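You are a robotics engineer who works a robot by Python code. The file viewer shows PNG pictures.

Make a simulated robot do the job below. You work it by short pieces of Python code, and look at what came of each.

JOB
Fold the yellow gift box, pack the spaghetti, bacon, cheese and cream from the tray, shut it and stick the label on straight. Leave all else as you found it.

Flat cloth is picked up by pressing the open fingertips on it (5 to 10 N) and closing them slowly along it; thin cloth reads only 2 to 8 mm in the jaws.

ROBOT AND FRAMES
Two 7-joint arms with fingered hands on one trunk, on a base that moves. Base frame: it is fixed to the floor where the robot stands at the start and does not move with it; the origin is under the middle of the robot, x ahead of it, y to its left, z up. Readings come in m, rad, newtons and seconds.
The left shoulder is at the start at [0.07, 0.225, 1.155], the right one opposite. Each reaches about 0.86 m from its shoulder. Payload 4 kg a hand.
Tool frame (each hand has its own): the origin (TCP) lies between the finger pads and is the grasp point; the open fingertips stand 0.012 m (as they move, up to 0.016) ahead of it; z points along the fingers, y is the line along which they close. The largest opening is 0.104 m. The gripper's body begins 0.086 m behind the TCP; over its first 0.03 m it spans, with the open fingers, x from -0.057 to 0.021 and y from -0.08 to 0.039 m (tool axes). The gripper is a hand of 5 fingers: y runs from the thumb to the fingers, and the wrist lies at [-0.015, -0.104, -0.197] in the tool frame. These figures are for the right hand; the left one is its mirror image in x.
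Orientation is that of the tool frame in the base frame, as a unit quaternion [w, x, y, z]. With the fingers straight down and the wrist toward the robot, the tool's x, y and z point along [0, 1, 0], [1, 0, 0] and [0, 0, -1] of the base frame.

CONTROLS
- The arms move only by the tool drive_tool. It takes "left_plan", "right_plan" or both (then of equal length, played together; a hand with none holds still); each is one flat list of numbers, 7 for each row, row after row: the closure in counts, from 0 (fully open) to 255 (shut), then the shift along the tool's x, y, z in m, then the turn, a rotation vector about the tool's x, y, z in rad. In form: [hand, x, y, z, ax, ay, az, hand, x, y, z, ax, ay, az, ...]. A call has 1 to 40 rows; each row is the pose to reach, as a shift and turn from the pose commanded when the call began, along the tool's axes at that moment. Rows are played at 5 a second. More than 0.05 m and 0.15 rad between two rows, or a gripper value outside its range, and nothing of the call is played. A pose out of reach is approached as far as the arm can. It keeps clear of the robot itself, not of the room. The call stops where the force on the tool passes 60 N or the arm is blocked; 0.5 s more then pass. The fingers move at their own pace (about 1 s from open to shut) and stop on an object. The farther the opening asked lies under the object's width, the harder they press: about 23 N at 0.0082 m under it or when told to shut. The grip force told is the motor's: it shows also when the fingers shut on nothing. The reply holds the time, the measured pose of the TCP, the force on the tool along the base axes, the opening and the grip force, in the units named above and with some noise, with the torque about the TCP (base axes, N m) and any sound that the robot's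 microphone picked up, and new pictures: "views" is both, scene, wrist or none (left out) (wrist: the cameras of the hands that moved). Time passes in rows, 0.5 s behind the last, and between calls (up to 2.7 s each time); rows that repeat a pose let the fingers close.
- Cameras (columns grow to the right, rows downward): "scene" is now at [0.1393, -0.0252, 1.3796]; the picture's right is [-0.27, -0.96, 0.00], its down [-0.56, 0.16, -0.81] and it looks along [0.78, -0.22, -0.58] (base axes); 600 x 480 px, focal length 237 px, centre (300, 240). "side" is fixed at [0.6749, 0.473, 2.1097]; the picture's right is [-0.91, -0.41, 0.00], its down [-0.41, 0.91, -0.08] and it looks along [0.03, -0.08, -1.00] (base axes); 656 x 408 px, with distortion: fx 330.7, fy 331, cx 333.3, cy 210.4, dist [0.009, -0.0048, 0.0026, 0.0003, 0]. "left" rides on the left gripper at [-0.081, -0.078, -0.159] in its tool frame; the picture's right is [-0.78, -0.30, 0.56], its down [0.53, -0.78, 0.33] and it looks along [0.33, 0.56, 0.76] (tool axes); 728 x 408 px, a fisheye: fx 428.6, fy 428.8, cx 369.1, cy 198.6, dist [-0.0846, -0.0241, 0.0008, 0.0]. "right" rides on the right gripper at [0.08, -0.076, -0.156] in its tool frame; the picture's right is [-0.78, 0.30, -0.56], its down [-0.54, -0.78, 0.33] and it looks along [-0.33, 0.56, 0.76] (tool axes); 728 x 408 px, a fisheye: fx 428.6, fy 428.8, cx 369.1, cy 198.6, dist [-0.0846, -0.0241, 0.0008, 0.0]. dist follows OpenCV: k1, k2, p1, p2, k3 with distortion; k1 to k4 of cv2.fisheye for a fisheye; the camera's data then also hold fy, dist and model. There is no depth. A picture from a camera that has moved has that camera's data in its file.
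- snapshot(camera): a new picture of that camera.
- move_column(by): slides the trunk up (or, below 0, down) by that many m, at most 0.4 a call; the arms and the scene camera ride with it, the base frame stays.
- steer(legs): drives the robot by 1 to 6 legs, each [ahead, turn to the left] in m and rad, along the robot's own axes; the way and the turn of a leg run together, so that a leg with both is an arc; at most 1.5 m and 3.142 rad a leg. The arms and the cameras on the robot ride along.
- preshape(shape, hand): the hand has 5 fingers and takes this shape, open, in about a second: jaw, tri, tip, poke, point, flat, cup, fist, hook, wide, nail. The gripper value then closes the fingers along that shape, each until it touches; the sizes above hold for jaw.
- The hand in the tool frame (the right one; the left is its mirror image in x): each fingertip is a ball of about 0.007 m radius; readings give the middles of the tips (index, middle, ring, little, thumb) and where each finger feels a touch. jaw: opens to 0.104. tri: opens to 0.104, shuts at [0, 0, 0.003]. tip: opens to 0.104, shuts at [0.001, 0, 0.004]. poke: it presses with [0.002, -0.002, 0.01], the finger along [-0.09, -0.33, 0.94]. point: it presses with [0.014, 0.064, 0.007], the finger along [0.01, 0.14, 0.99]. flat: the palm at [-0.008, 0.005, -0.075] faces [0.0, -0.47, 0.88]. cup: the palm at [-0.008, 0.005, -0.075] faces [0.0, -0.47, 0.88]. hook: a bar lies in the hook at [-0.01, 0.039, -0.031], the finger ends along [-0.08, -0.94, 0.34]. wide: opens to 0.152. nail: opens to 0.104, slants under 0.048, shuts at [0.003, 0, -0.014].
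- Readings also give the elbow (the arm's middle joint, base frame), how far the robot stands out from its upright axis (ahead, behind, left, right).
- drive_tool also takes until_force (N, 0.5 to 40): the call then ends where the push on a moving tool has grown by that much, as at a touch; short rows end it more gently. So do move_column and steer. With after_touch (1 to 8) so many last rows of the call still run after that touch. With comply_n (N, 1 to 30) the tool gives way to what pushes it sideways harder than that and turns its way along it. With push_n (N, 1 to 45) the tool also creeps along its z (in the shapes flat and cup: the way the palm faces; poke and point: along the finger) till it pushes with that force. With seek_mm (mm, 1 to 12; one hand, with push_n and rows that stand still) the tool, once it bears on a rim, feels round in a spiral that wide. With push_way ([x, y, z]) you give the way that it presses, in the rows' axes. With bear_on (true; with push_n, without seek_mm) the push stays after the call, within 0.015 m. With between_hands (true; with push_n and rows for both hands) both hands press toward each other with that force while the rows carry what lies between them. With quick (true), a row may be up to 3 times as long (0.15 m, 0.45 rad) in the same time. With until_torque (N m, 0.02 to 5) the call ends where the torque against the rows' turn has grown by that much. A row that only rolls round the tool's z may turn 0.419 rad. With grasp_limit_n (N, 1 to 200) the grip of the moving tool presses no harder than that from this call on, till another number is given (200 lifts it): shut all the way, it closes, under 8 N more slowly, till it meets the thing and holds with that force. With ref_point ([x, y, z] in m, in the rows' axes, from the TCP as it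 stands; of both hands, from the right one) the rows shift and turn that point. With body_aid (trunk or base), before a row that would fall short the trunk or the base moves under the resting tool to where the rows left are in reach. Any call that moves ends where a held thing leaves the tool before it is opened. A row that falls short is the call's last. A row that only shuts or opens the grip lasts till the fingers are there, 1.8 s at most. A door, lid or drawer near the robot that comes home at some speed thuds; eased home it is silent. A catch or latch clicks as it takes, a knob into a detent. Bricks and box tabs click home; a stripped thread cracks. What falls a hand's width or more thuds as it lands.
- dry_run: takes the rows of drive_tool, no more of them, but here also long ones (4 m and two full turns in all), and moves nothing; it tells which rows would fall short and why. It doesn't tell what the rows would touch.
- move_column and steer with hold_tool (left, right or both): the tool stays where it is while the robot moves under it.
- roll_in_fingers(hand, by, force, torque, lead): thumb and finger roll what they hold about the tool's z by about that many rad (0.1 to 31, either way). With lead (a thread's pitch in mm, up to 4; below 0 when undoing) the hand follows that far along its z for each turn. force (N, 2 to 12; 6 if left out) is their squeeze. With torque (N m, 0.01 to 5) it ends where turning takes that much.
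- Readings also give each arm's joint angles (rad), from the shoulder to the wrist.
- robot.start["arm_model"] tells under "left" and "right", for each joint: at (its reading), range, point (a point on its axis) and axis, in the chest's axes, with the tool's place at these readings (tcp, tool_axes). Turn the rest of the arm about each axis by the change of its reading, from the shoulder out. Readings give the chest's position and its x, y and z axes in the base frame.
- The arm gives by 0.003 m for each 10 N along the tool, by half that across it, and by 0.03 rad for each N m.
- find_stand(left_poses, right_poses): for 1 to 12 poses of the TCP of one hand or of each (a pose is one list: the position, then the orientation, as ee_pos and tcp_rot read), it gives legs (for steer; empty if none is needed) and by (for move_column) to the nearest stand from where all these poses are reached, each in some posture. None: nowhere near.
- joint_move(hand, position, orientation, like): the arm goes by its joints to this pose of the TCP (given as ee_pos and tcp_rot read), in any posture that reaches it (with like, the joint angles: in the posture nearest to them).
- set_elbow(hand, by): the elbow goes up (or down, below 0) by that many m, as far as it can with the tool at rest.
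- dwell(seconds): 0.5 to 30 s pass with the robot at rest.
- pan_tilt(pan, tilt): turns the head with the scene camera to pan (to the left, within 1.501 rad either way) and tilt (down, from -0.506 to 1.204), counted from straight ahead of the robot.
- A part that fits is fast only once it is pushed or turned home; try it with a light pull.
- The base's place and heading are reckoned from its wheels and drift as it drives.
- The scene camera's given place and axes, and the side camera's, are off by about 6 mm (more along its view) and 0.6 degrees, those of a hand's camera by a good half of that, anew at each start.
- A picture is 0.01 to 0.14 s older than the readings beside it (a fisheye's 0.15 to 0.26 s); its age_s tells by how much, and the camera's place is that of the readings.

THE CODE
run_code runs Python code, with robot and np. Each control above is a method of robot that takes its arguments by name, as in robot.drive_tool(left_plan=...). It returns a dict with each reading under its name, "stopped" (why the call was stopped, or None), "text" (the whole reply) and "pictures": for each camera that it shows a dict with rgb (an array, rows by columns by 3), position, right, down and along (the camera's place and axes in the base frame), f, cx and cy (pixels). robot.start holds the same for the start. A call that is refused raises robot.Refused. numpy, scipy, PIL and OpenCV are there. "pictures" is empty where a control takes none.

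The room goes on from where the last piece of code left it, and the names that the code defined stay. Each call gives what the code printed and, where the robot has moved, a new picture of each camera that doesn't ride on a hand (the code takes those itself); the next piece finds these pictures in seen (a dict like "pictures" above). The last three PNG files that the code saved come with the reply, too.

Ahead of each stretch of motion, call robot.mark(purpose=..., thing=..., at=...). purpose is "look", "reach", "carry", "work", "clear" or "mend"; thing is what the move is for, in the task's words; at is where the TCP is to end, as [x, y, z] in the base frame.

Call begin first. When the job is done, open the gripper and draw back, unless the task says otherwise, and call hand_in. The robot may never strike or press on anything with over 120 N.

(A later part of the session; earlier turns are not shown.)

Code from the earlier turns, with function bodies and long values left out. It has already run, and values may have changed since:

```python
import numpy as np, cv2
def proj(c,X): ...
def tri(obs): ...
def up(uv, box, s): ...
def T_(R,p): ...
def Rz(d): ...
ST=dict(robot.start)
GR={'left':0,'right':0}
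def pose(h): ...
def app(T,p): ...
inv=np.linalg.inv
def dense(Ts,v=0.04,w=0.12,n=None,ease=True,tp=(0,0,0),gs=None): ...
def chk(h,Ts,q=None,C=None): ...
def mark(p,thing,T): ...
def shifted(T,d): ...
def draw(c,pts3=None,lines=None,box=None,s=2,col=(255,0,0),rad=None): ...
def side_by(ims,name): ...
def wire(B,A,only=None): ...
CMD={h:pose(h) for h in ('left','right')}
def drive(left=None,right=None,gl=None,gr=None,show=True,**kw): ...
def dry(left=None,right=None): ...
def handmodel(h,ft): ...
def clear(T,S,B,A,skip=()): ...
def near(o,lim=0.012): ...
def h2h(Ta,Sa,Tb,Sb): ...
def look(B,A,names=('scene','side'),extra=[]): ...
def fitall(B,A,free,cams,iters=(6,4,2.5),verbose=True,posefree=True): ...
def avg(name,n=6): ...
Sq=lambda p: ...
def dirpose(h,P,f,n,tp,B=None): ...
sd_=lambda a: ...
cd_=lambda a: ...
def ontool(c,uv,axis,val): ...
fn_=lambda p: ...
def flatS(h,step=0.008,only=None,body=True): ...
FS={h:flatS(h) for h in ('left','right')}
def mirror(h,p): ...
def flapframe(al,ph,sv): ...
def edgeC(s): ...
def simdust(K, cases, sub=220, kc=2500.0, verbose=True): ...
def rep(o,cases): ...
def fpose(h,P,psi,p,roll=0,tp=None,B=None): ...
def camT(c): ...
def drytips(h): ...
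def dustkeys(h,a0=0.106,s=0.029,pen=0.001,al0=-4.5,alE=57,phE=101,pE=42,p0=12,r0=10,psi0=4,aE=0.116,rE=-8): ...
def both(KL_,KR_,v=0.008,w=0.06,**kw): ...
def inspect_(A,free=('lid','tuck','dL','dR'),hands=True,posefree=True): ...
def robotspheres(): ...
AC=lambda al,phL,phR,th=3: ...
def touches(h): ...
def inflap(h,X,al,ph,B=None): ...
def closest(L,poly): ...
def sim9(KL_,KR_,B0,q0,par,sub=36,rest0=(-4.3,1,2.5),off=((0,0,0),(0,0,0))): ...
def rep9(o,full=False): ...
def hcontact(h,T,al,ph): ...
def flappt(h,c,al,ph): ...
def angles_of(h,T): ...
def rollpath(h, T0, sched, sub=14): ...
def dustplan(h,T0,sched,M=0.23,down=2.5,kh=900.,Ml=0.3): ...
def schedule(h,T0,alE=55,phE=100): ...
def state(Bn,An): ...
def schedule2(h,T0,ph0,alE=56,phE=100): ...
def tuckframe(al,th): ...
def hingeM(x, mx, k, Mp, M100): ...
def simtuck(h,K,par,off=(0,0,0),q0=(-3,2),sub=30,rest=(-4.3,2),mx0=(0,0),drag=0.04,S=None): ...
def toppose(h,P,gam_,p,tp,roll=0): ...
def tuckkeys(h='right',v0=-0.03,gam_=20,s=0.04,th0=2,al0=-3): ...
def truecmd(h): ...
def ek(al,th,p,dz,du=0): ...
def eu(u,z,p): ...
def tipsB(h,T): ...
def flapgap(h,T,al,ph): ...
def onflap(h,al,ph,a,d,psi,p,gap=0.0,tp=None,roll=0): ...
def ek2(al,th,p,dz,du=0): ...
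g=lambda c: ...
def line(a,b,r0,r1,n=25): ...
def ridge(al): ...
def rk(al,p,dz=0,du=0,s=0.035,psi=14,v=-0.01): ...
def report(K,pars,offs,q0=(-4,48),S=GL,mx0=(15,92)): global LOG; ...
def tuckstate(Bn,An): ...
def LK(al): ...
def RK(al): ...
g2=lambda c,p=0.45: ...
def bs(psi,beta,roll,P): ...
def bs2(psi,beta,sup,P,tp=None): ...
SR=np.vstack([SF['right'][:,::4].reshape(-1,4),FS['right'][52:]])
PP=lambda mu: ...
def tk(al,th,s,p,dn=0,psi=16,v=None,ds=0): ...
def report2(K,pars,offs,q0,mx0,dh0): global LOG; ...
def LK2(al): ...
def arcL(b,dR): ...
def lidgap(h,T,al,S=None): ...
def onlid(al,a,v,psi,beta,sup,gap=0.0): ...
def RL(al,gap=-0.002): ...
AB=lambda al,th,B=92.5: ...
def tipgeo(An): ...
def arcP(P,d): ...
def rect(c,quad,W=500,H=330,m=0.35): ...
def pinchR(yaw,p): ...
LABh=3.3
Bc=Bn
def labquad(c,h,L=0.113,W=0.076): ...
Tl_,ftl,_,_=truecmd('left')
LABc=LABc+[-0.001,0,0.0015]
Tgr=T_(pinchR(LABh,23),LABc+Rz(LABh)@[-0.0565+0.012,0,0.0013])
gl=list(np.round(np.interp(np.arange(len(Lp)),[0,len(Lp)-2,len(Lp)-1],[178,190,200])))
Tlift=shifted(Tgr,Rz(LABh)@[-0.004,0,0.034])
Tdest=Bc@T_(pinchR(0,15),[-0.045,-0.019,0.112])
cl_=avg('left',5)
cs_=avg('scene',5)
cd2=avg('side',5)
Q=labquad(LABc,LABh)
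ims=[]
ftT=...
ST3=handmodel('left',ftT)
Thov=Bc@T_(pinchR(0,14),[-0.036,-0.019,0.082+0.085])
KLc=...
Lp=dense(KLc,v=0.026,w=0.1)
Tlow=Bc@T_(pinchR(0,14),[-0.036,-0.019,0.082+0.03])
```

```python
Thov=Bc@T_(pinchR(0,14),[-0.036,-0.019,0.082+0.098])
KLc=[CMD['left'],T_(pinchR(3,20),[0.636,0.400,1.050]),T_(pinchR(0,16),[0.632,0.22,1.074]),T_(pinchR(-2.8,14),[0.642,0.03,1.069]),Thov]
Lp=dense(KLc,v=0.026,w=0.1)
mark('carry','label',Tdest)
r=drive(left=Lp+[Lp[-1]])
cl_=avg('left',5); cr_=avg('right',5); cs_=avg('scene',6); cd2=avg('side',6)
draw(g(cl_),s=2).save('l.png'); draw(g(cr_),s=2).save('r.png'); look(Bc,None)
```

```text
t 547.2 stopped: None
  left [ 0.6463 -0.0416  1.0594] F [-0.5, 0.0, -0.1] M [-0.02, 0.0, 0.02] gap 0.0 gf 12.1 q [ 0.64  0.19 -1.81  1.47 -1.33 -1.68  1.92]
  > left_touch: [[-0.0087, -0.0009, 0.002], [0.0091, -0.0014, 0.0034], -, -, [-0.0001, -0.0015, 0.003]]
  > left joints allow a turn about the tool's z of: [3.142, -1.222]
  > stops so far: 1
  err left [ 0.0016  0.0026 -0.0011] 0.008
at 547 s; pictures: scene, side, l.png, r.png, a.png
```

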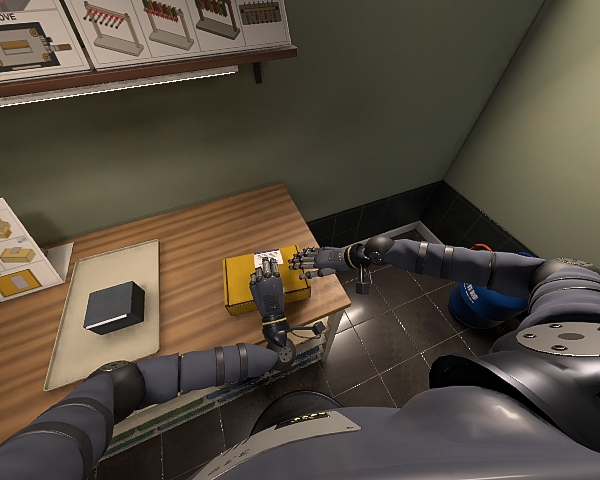

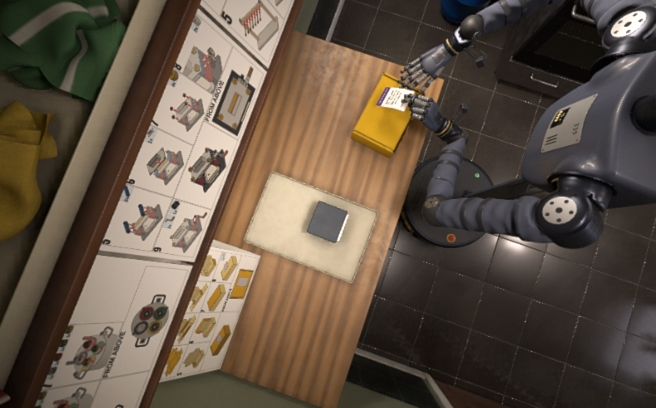

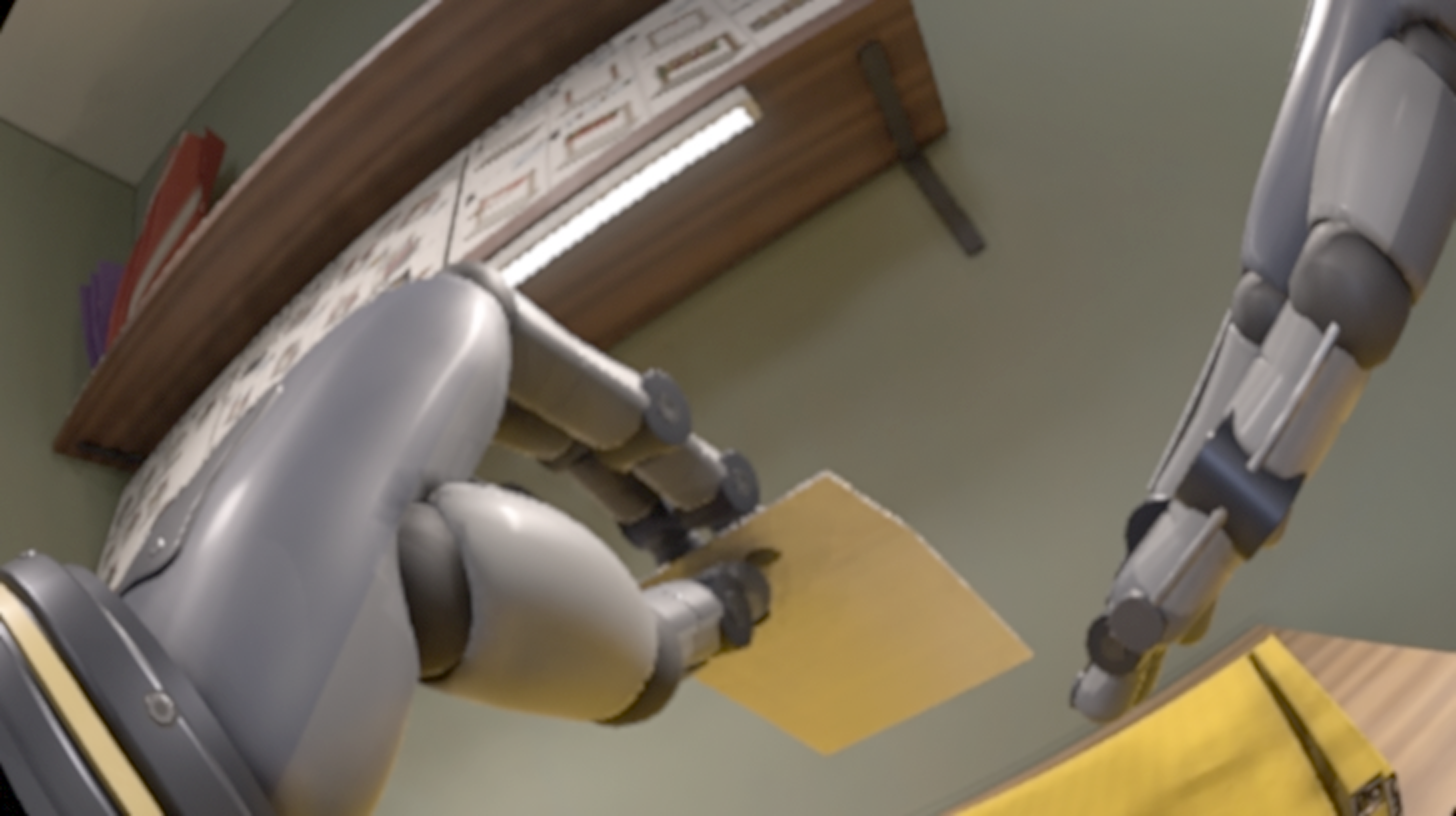

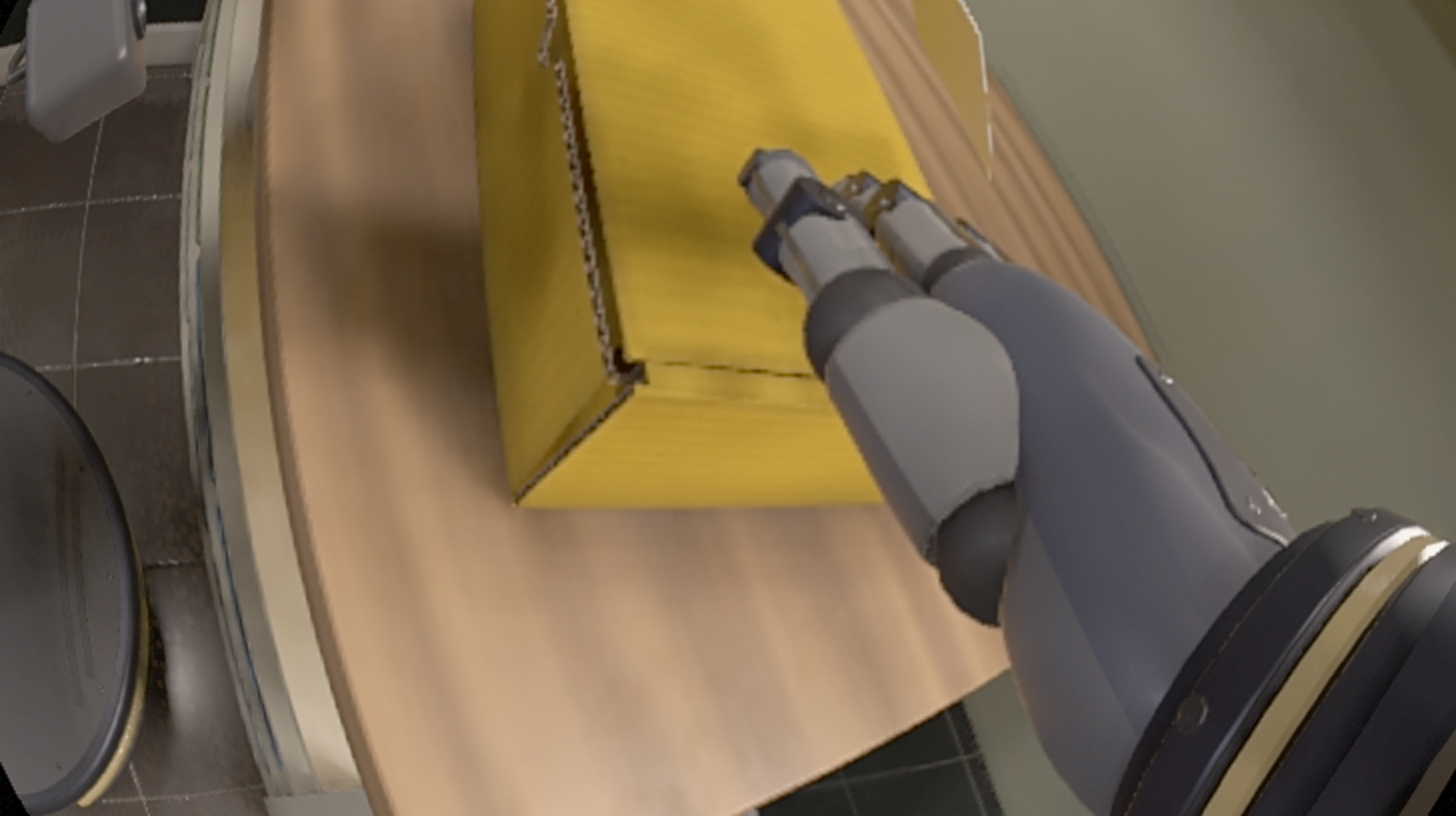

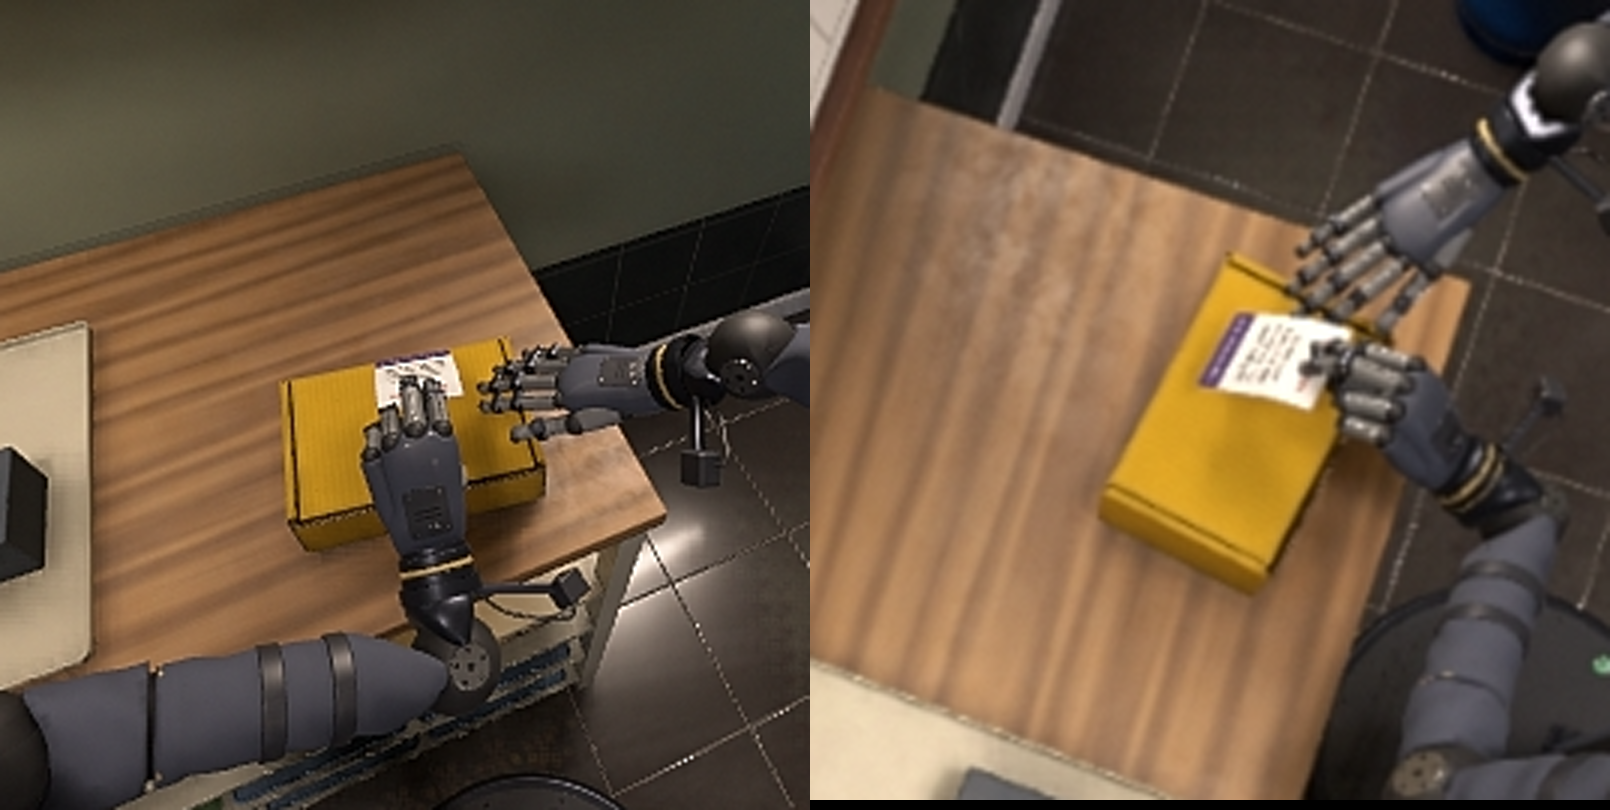

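```python
cs_=avg('scene',10); cd2=avg('side',10)
Pc=app(Bc,[0.0,-0.019,0.16])
u,v=proj(cs_,Pc); bxs=(int(u-25),int(v-25),int(u+25),int(v+25)); u,v=proj(cd2,Pc); bxd=(int(u-25),int(v-25),int(u+25),int(v+25)); print(bxs,bxd)
side_by([draw(cs_,box=bxs,s=16),draw(cd2,box=bxd,s=16)],'a.png')
draw(g(cl_),box=(310,220,530,390),s=6).save('l.png'); draw(g(cr_),box=(440,0,520,110),s=8).save('r.png')
```

```text
(242, 231, 292, 281) (368, 72, 418, 122)
at 547 s; pictures: a.png, l.png, r.png
```

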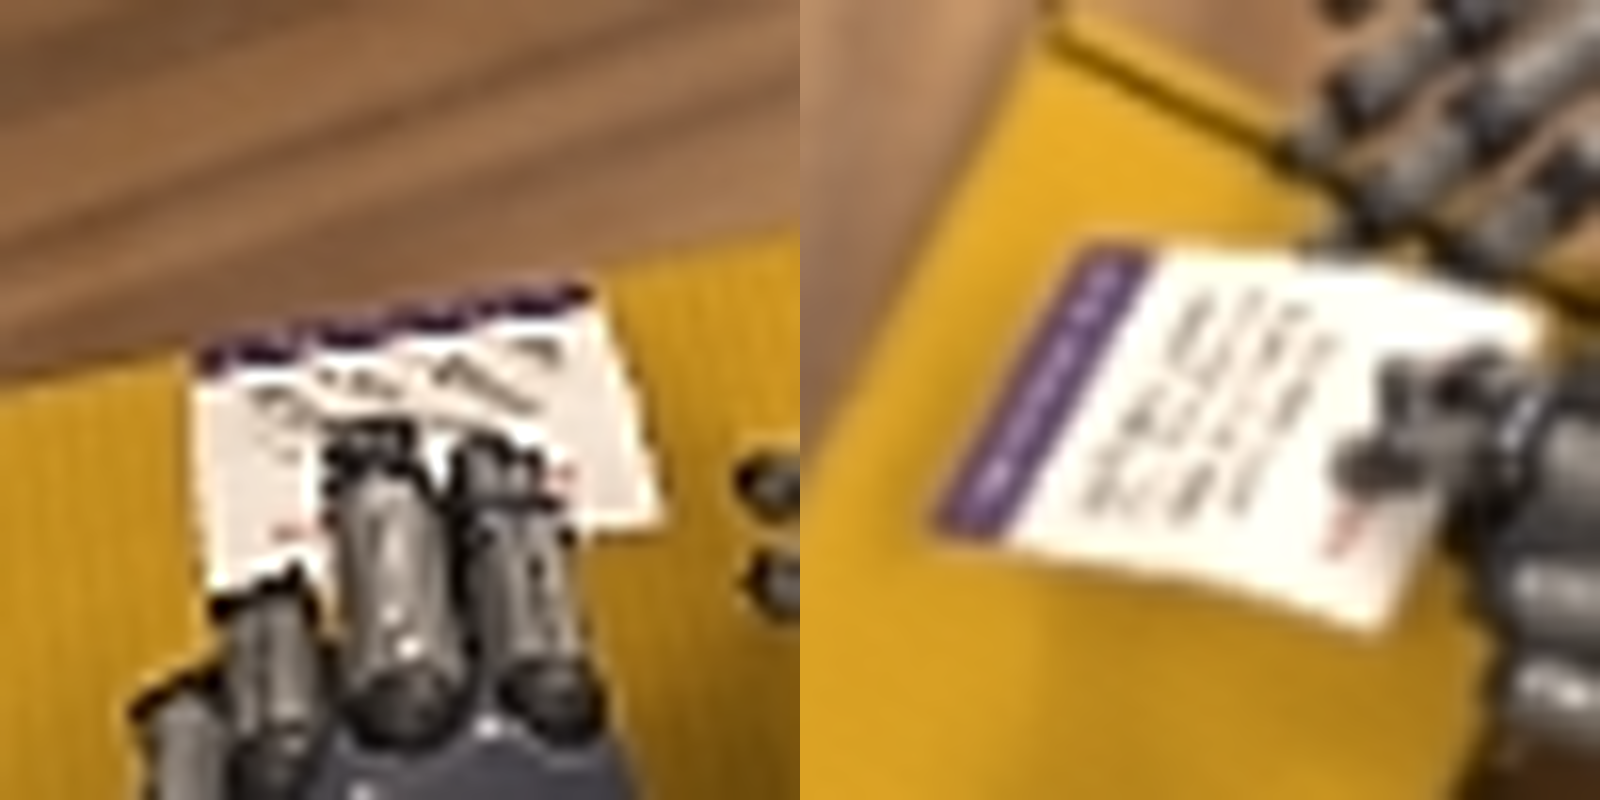

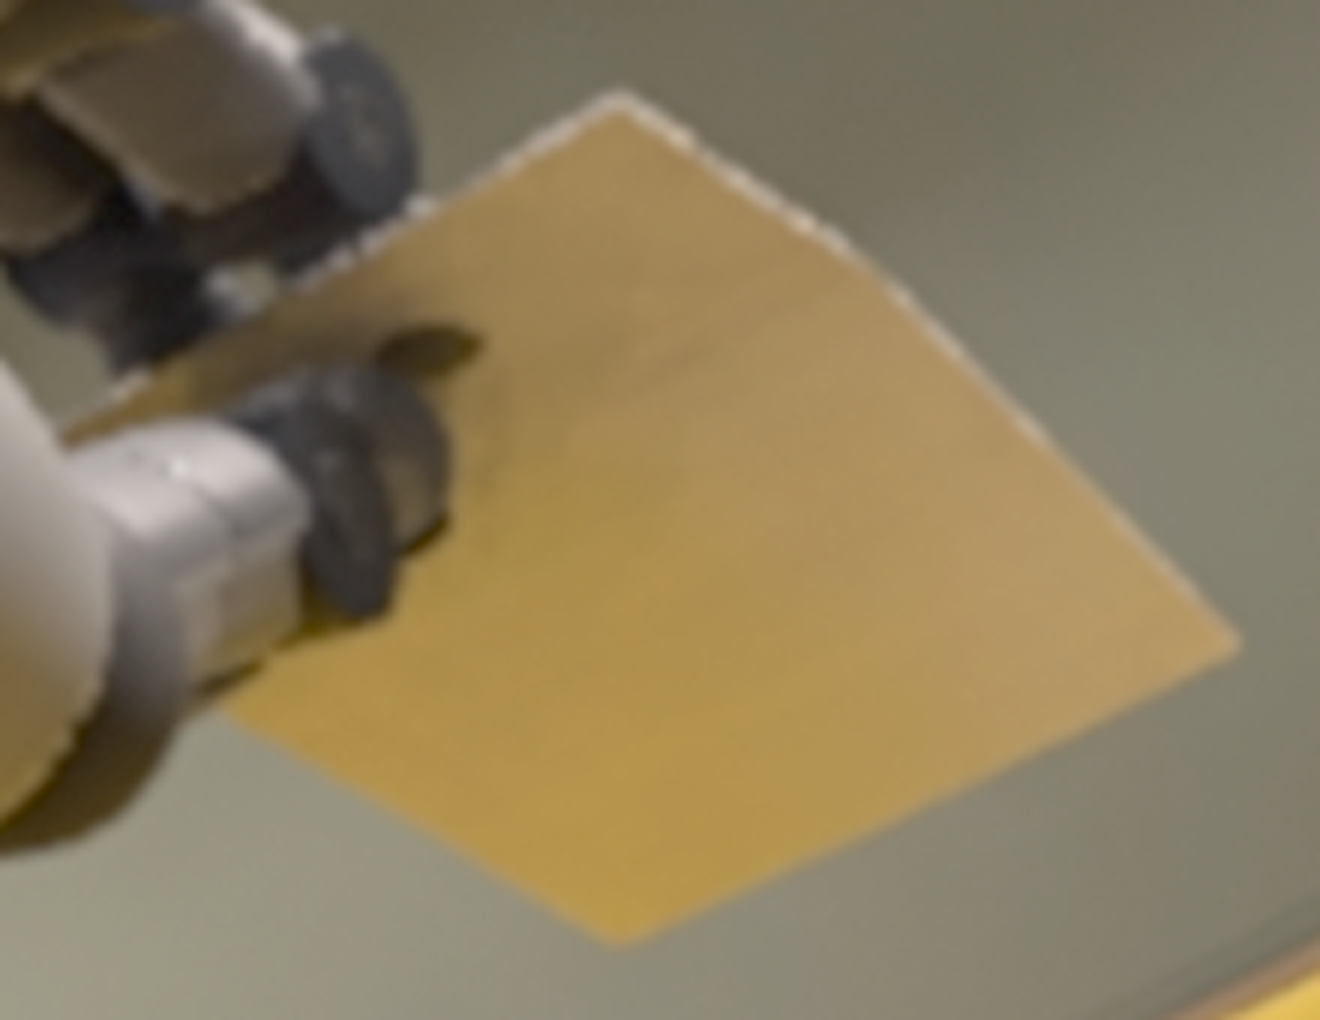

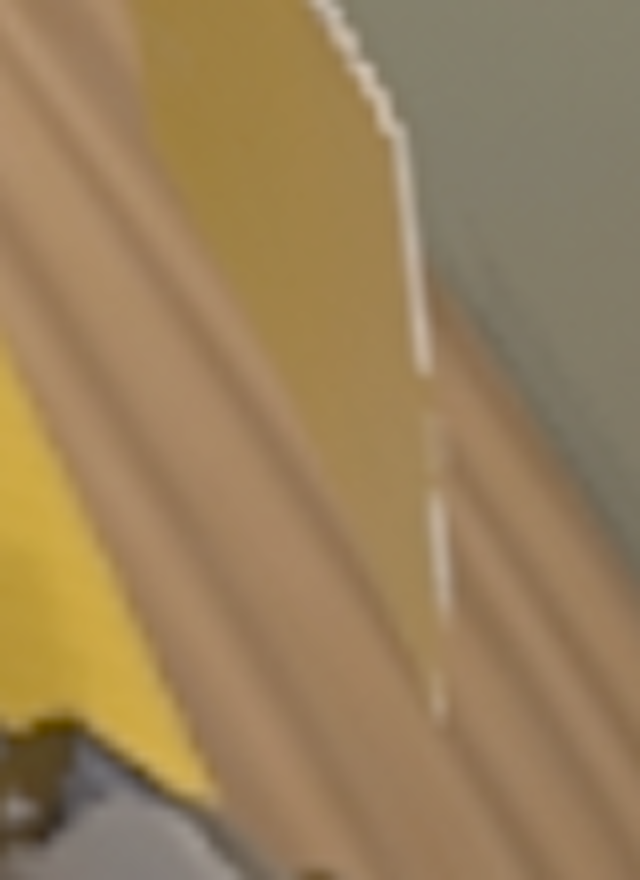

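```python
S_=lambda p:(cs_,up(p,bxs,16)); D_2=lambda p:(cd2,up(p,bxd,16)); L_2=lambda p:(cl_,up(p,(310,220),6)); R_2=lambda p:(cr_,up(p,(440,0),8))
obs={'FR':[S_((594,275)),D_2((285,236)),L_2((1245,645)),R_2((440,728))],'FL':[S_((190,352)),D_2((122,533)),L_2((618,950)),R_2((148,140))],'NR':[S_((668,522)),D_2((752,308)),L_2((620,95))],'NL':[S_((213,597)),D_2((585,638))],'KR':[L_2((862,258)),R_2((398,132))]}
A0={**AB(89,91,91),'F':87}
Bn,An=fitall(Bc,A0,['lid','B','F'],[cs_,cd2,cr_]); print('alpha',An['lid']+An['B']-90)
B2,A2=fitall(Bc,A0,['lid','B','F'],[cs_,cd2]); print('alpha',A2['lid']+A2['B']-90)
PT={}
for k,o in obs.items():
    X,res=tri(o); PT[k]=app(inv(Bn),X); print(k,PT[k].round(4),res)
print('far edge',np.linalg.norm(PT['FL']-PT['FR']),'yaw',np.degrees(np.arctan2(-(PT['FL']-PT['FR'])[0],(PT['FL']-PT['FR'])[1])),'near yaw',np.degrees(np.arctan2(-(PT['NL']-PT['NR'])[0],(PT['NL']-PT['NR'])[1])))
print('len',np.linalg.norm(PT['KR']-PT['NR']),np.linalg.norm(PT['FR']-PT['KR']))
print('TCP',(inv(Bn)@CMD['left'])[:3,3],(inv(Bn)@pose('left'))[:3,3])
```

```text
fit [ 0.6818 -0.0272 -3.2196] {'lid': (84.3, 0.5), 'B': (92.1, 0.2), 'F': (90.0, 0.4)} n [101, 376, 103] med 0.42
alpha 86.40704012168243
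fit [ 0.6805 -0.0277 -3.22  ] {'lid': (84.9, 0.5), 'B': (91.2, 0.3), 'F': (91.1, 0.4)} n [96, 358] med 0.62
alpha 86.12064950406506
FR [ 0.0463 -0.0571  0.1246] [array([0.2, 0.5]), array([-0.3, -0.1]), array([ 1.3, -0.7]), array([ 0.8, -1.7])]
FL [0.0478 0.0199 0.1253] [array([0.7, 0.2]), array([-0.4,  0.1]), array([-0.1,  0.2]), array([-0. , -1.8])]
NR [-0.0503 -0.0561  0.1843] [array([0.3, 0.3]), array([-0.4,  0.3]), array([-0.1, -3.2])]
NL [-0.0503  0.0215  0.1896] [array([-0.5,  0.7]), array([-0.1, -0.7])]
KR [-0.0128 -0.0556  0.1702] [array([2. , 0.8]), array([ 0.2, -1.7])]
far edge 0.07695984329953826 yaw -1.1077992589529968 near yaw -0.006448704480014052
len 0.04012296942369447 0.07467355468636834
TCP [-0.036  -0.0191  0.18  ] [-0.0346 -0.0164  0.1789]
at 547 s; pictures: none, as the robot has not moved
```

```python
Bc=Bn
bl=(610,300,728,408); br=(280,150,360,215)
side_by([draw(g(cl_),box=bl,s=7),draw(g(cr_),box=br,s=11)],'a.png')
def lidw(al,B=91.5): return wire(Bc,{**AB(al,91,B),'F':86},only=('lid','iR'))
side_by([draw(g(cl_),lines=lidw(90),box=bl,s=7),draw(g(cr_),lines=lidw(90),box=br,s=11)],'l.png')
```

```text
at 547 s; pictures: a.png, l.png
```

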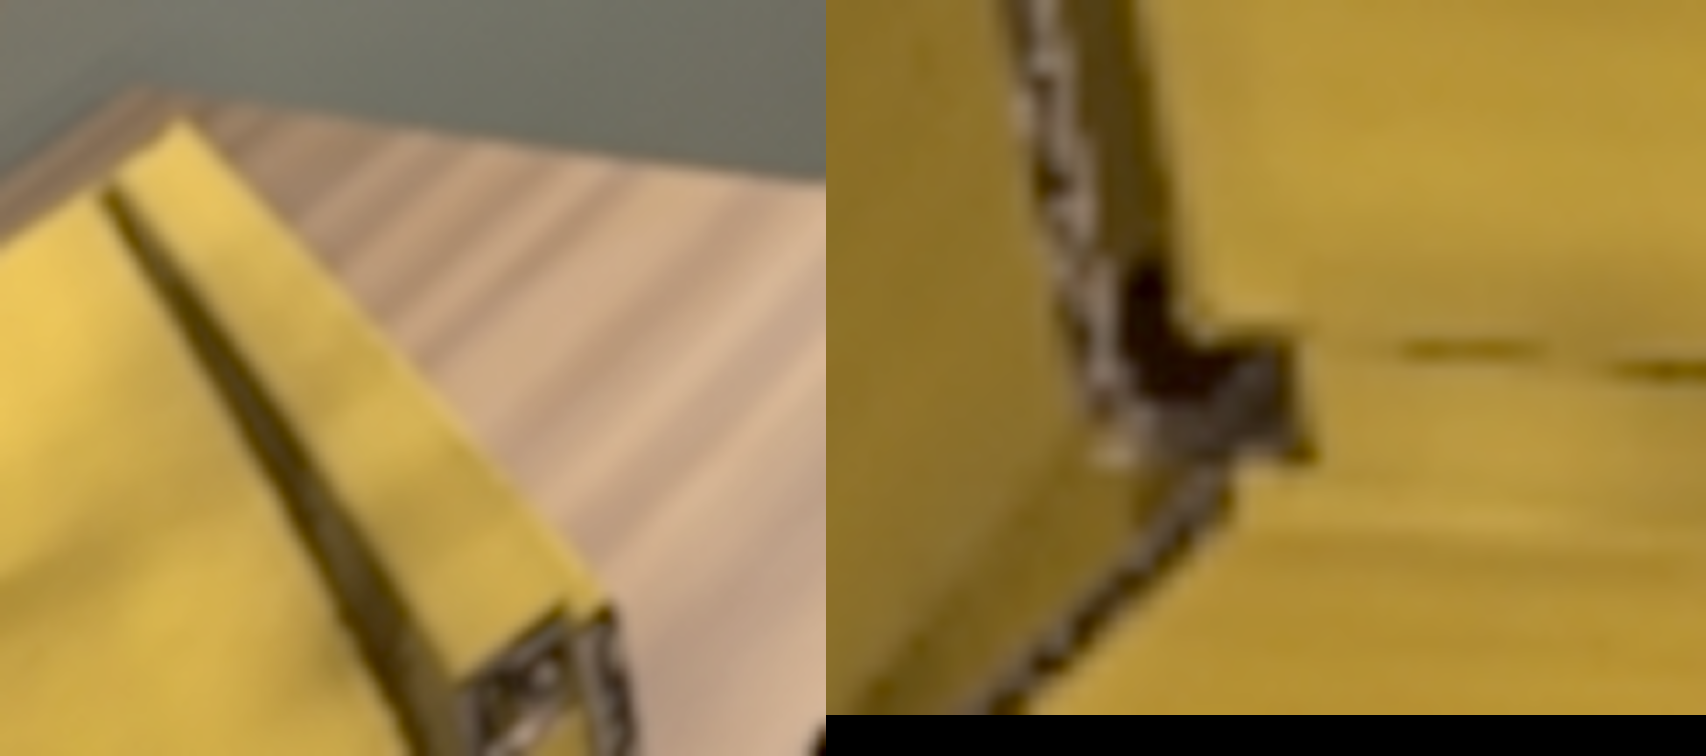

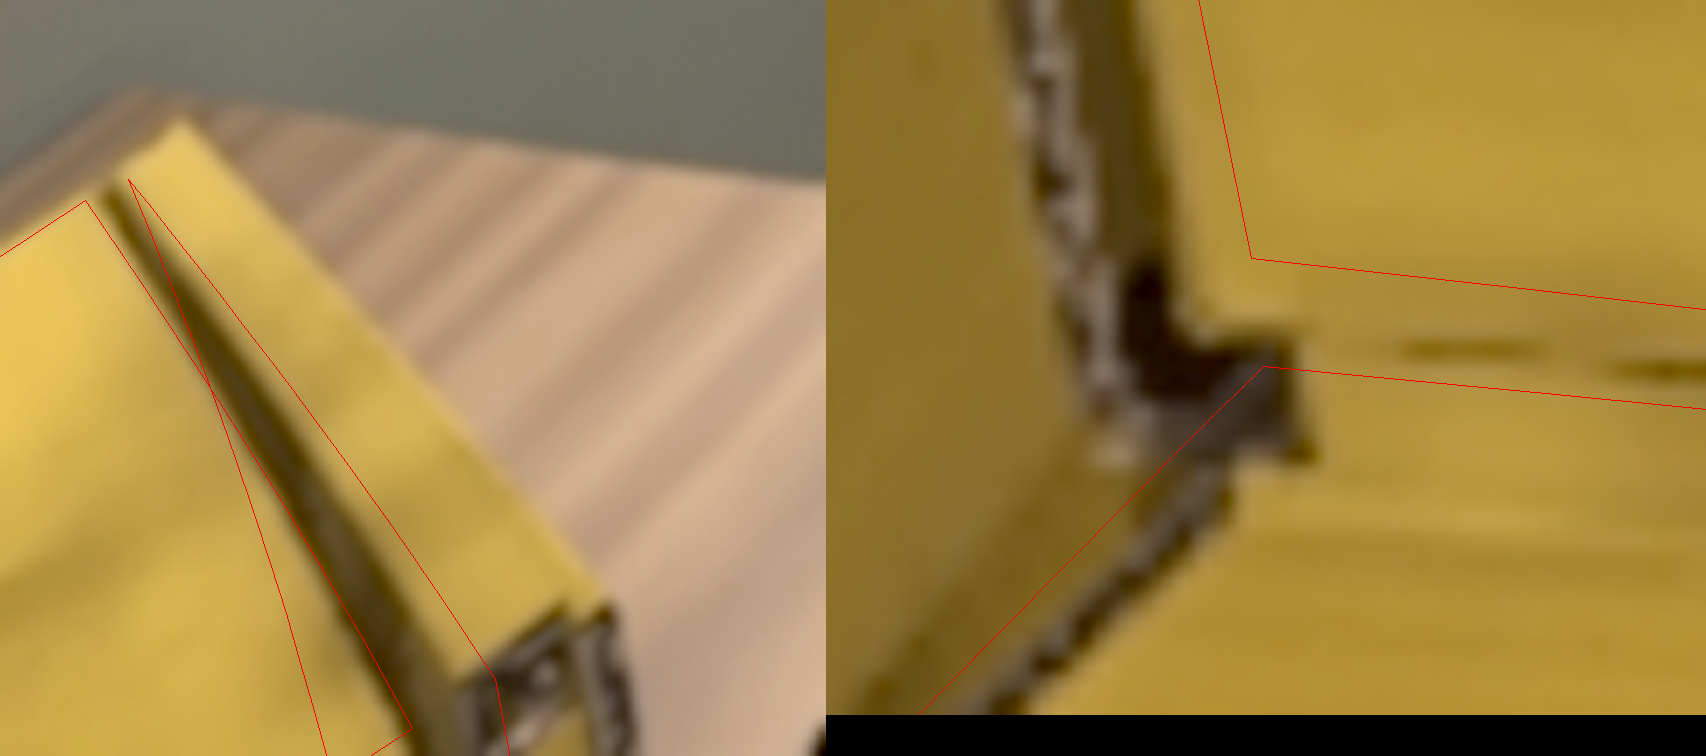

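```python
import inspect
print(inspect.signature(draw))
Lq=app(Bc,labquad(np.array([0,-0.019,0.083]),0))
cs={n:avg(n,4) for n in ('scene','side','left','right')}
ims=[]
for n in ('scene','side'):
    c=cs[n]; u,v=proj(c,app(Bc,[0.0,0,0.1])); hw=100 if n=='scene' else 70; s=4 if n=='scene' else 5.7
    x0=int(u-hw); y0=int(v-hw)
    ims.append(draw(c,lines=[Lq],box=(x0,y0,x0+2*hw,y0+2*hw),s=s))
side_by(ims,'a.png')
draw(g(cs['left']),lines=[Lq]).save('left.png'); draw(g(cs['right']),lines=[Lq]).save('right.png')
print(np.round(inv(Bc)@CMD['left'],4)); print(np.round(inv(Bc)@CMD['right'],4)); print(GR)
print(np.round(app(inv(Bc)@CMD['left'],ftT),4))
print([k for k in ST.keys()])
```

```text
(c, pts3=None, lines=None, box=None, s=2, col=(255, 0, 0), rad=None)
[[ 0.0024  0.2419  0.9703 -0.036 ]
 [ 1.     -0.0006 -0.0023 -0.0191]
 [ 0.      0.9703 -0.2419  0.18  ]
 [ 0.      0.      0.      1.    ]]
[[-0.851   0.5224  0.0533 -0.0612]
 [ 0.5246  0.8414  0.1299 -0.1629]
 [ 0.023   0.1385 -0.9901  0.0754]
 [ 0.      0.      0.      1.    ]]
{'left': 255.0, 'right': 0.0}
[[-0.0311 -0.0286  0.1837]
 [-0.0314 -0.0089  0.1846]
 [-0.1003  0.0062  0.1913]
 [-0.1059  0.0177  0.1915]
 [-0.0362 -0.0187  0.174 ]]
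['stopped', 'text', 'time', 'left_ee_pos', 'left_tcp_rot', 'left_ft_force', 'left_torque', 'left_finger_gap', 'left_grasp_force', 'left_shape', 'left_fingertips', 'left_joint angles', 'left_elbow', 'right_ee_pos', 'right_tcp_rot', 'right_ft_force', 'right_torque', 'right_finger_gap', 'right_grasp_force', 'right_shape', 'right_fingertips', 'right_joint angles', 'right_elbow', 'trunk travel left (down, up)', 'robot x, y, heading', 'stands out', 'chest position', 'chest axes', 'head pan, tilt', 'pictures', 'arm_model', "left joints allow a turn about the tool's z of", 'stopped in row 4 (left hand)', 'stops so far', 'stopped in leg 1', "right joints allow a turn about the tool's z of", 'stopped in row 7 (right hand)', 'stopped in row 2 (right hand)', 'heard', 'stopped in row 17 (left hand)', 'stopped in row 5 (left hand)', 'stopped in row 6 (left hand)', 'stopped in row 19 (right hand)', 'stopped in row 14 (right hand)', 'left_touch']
at 547 s; pictures: a.png, left.png, right.png
```

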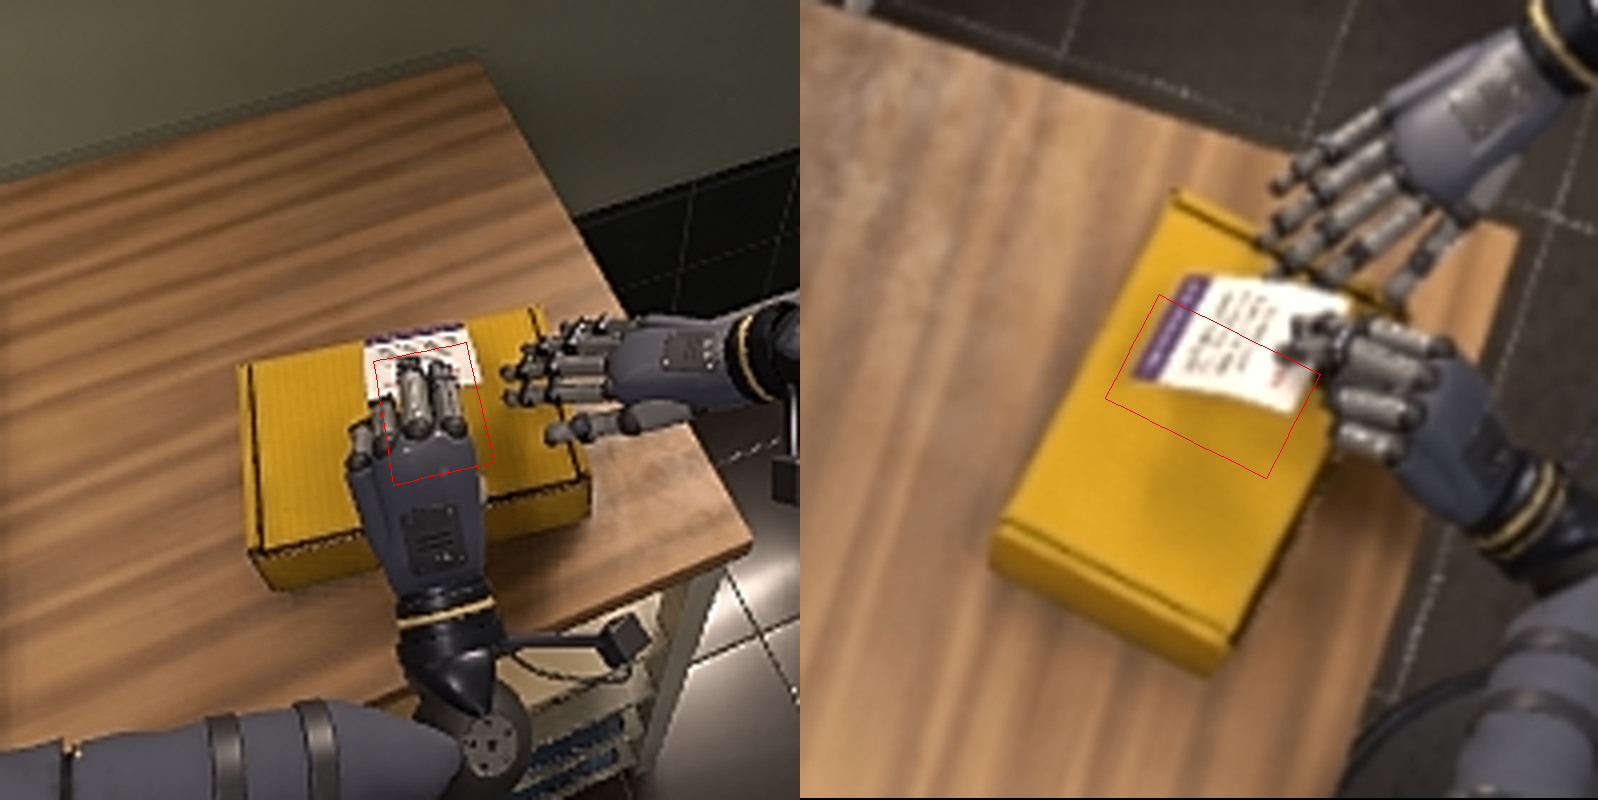

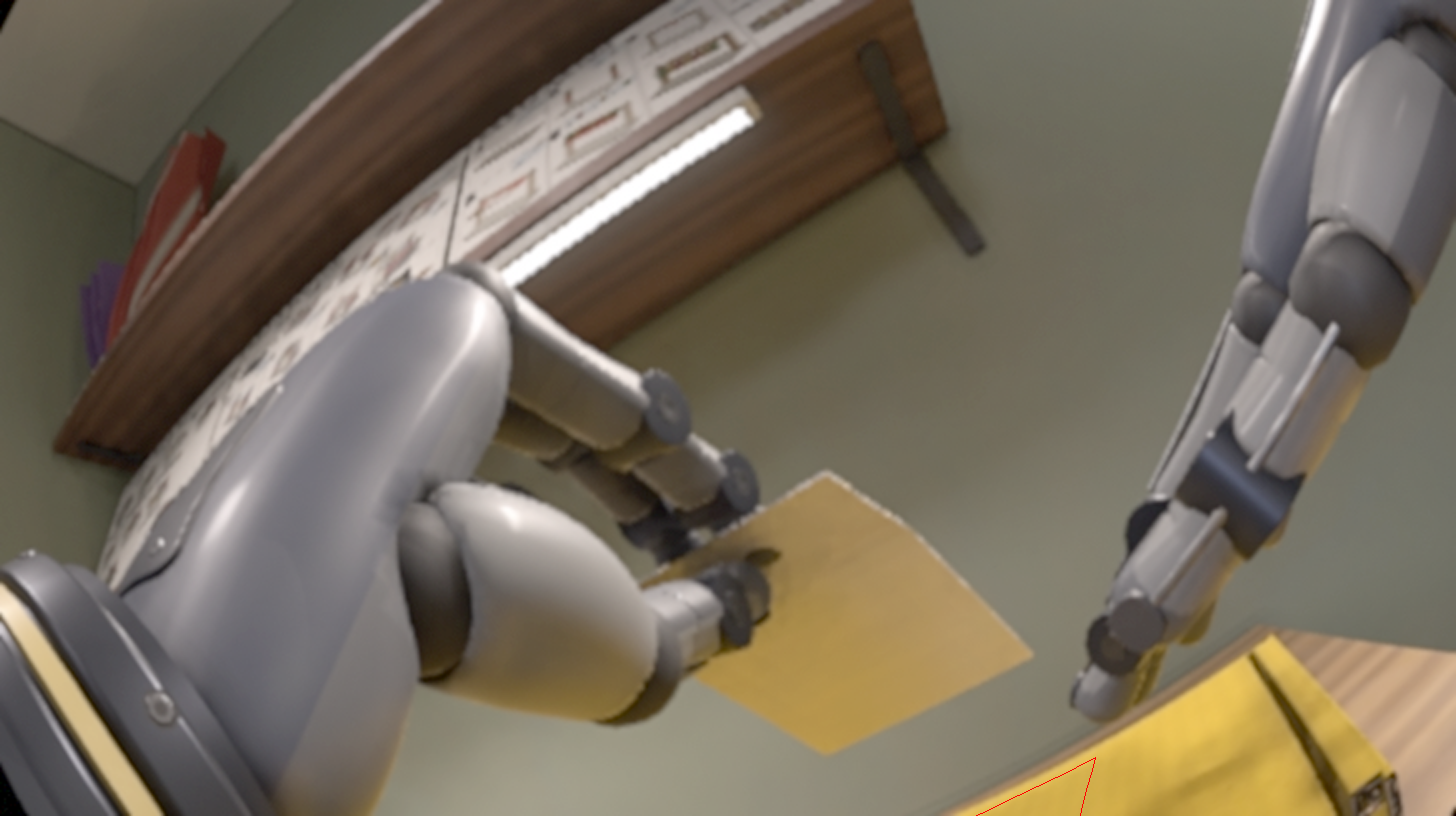

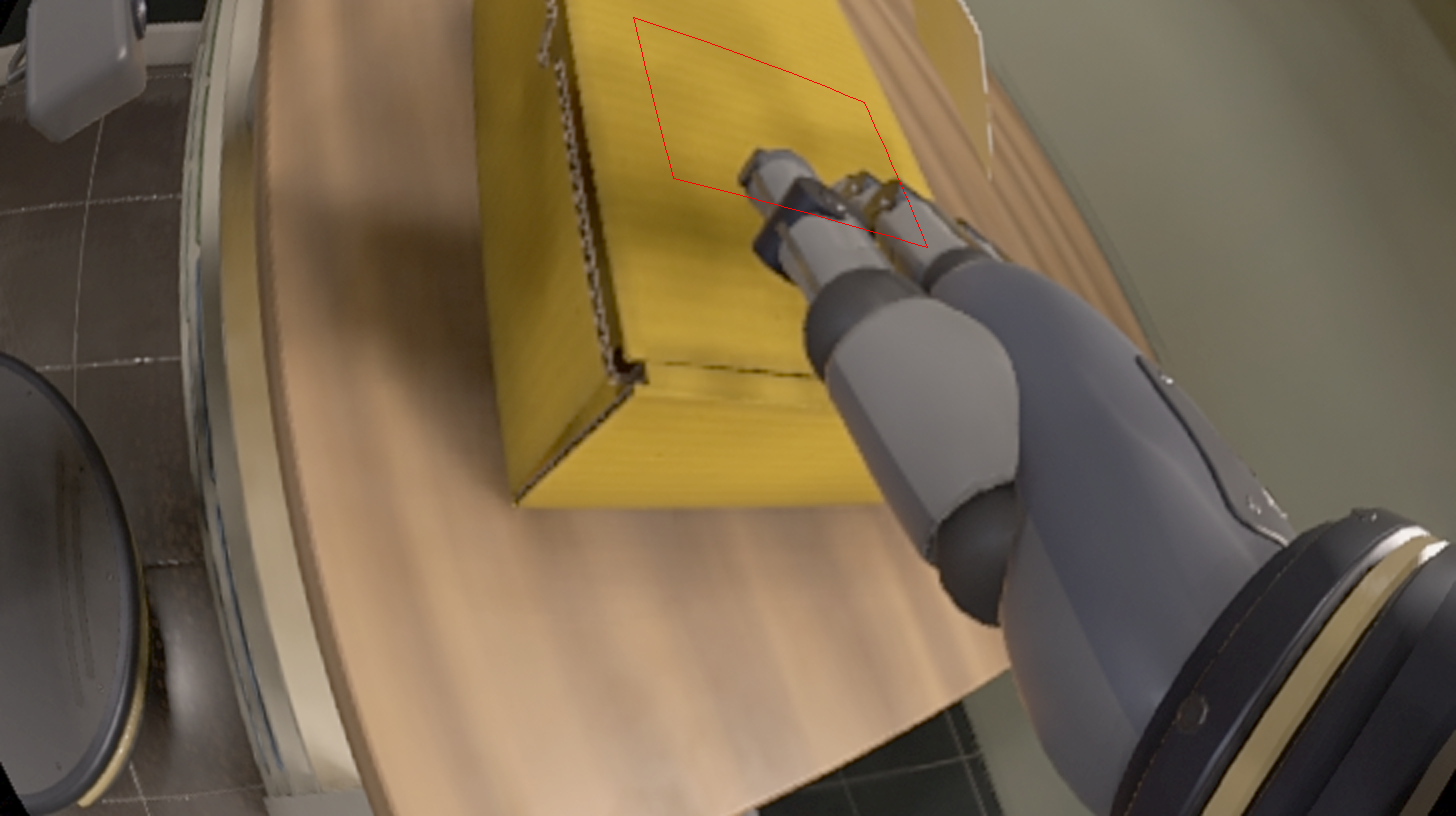

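```python
A90=AB(90,91,91)
def TL_(u,z,p,v=-0.019,yaw=0.6): return Bc@T_(pinchR(yaw,p),[u,v,z])
# far end fixed at (0.056,0.083): chain from TCP: 0.025 along (p+8), then 0.0753
def ufor(z,p):
    s=p+8; kz=z-0.025*sd_(s); d=np.sqrt(0.0753**2-(kz-0.083)**2)
    return 0.056-d-0.025*cd_(s)
keys=[(0.138,14),(0.128,17),(0.118,21),(0.111,25),(0.105,28)]
Ks=[]
for z,p in keys:
    u=ufor(z,p); T=TL_(u,z,p); Ks.append(T)
    print(z,p,round(u,4),near(clear(T,ST3,Bc,A90)), h2h(T,ST3,CMD['right'],SR))
print(np.round(app(inv(Bc)@Ks[-1],ftT),4))
for z,p in [(0.102,28),(0.102,32),(0.100,35),(0.098,38),(0.105,35),(0.105,22)]:
    T=TL_(ufor(z,p),z,p); print(z,p,near(clear(T,ST3,Bc,A90)),chk('left',[T]))
print(chk('left',Ks))
```

```text
0.138 14 -0.0271  0.043153317762358985
0.128 17 -0.0336  0.039343257826962304
0.118 21 -0.0376  0.037545029308936946
0.111 25 -0.0389  0.03731728123556376
0.105 28 -0.0392 lid:9(36) tuck:12(39) 0.03780781862275289
[[-0.0334 -0.0284  0.1074]
 [-0.0336 -0.0087  0.1083]
 [-0.0992  0.0056  0.1315]
 [-0.1047  0.017   0.1331]
 [-0.0408 -0.0186  0.0992]]
margins 0.5 q [ 0.5   0.17 -1.68  1.39 -1.25 -1.51  1.95]
0.102 28 lid:6(36) tuck:9(39) F:9(40) [ 0.4986  0.175  -1.6809  1.3894 -1.2493 -1.5114  1.9515]
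margins 0.52 q [ 0.51  0.19 -1.66  1.45 -1.18 -1.48  1.9 ]
0.102 32 lid:7(36) tuck:11(39) [ 0.5072  0.1924 -1.664   1.4506 -1.1764 -1.4841  1.8995]
margins 0.54 q [ 0.51  0.2  -1.65  1.48 -1.12 -1.46  1.87]
0.1 35 lid:5(36) tuck:11(39) [ 0.5123  0.2017 -1.6507  1.4848 -1.1209 -1.4647  1.8661]
margins 0.56 q [ 0.52  0.21 -1.64  1.52 -1.06 -1.45  1.83]
0.098 38 lid:3(36) tuck:12(39) [ 0.5178  0.2096 -1.6361  1.516  -1.0633 -1.4466  1.8325]
margins 0.54 q [ 0.52  0.21 -1.65  1.5  -1.12 -1.47  1.85]
0.105 35 lid:10(36) [ 0.5159  0.2064 -1.6473  1.5038 -1.1166 -1.4669  1.8516]
margins 0.45 q [ 0.49  0.15 -1.7   1.3  -1.35 -1.56  2.02]
0.105 22 F:7(40) lid:8(39) tuck:8(39) [ 0.4888  0.1472 -1.6994  1.2989 -1.3493 -1.5573  2.0201]
margins 0.41 0.48 0.55 0.57 0.58 q [ 0.32  0.18 -1.43  1.4  -1.45 -1.33  1.9 ]
[ 0.3245  0.1756 -1.43    1.4016 -1.4499 -1.3315  1.9015]
at 547 s; pictures: none, as the robot has not moved
```

```python
mark('carry','label',Ks[-1])
Ts=dense([CMD['left']]+Ks,v=0.012,w=0.05); print(len(Ts))
r=drive(left=Ts)
def lookL(extra=[],hw0=80):
    global cs
    cs={n:avg(n,4) for n in ('scene','side','left','right')}
    ims=[]
    for n in ('scene','side'):
        c=cs[n]; u,v=proj(c,app(Bc,[0.0,-0.01,0.085])); hw=hw0 if n=='scene' else int(hw0*0.7); s=400/hw
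        x0=int(u-hw); y0=int(v-hw)
        ims.append(draw(c,lines=[Lq]+extra,box=(x0,y0,x0+2*hw,y0+2*hw),s=s))
    side_by(ims,'a.png')
    draw(g(cs['left']),lines=[Lq]+extra).save('left.png'); draw(g(cs['right']),lines=[Lq]+extra).save('right.png')
lookL()
```

```text
11
t 549.7 stopped: None
  left [ 0.6416 -0.0426  0.9856] F [-0.3, -0.2, 1.0] M [-0.02, 0.01, -0.01] gap 0.0 gf 12.3 q [ 0.57  0.17 -1.77  1.4  -1.17 -1.57  1.97]
  > left_touch: [[-0.0089, -0.0011, 0.003], [0.0086, -0.0015, 0.0033], -, -, [0.0003, -0.0006, 0.0034]]
  > left joints allow a turn about the tool's z of: [3.142, -1.047]
  > stops so far: 1
  err left [-0.      0.0013  0.0001] 0.006
at 550 s; pictures: scene, side, a.png, left.png, right.png
```

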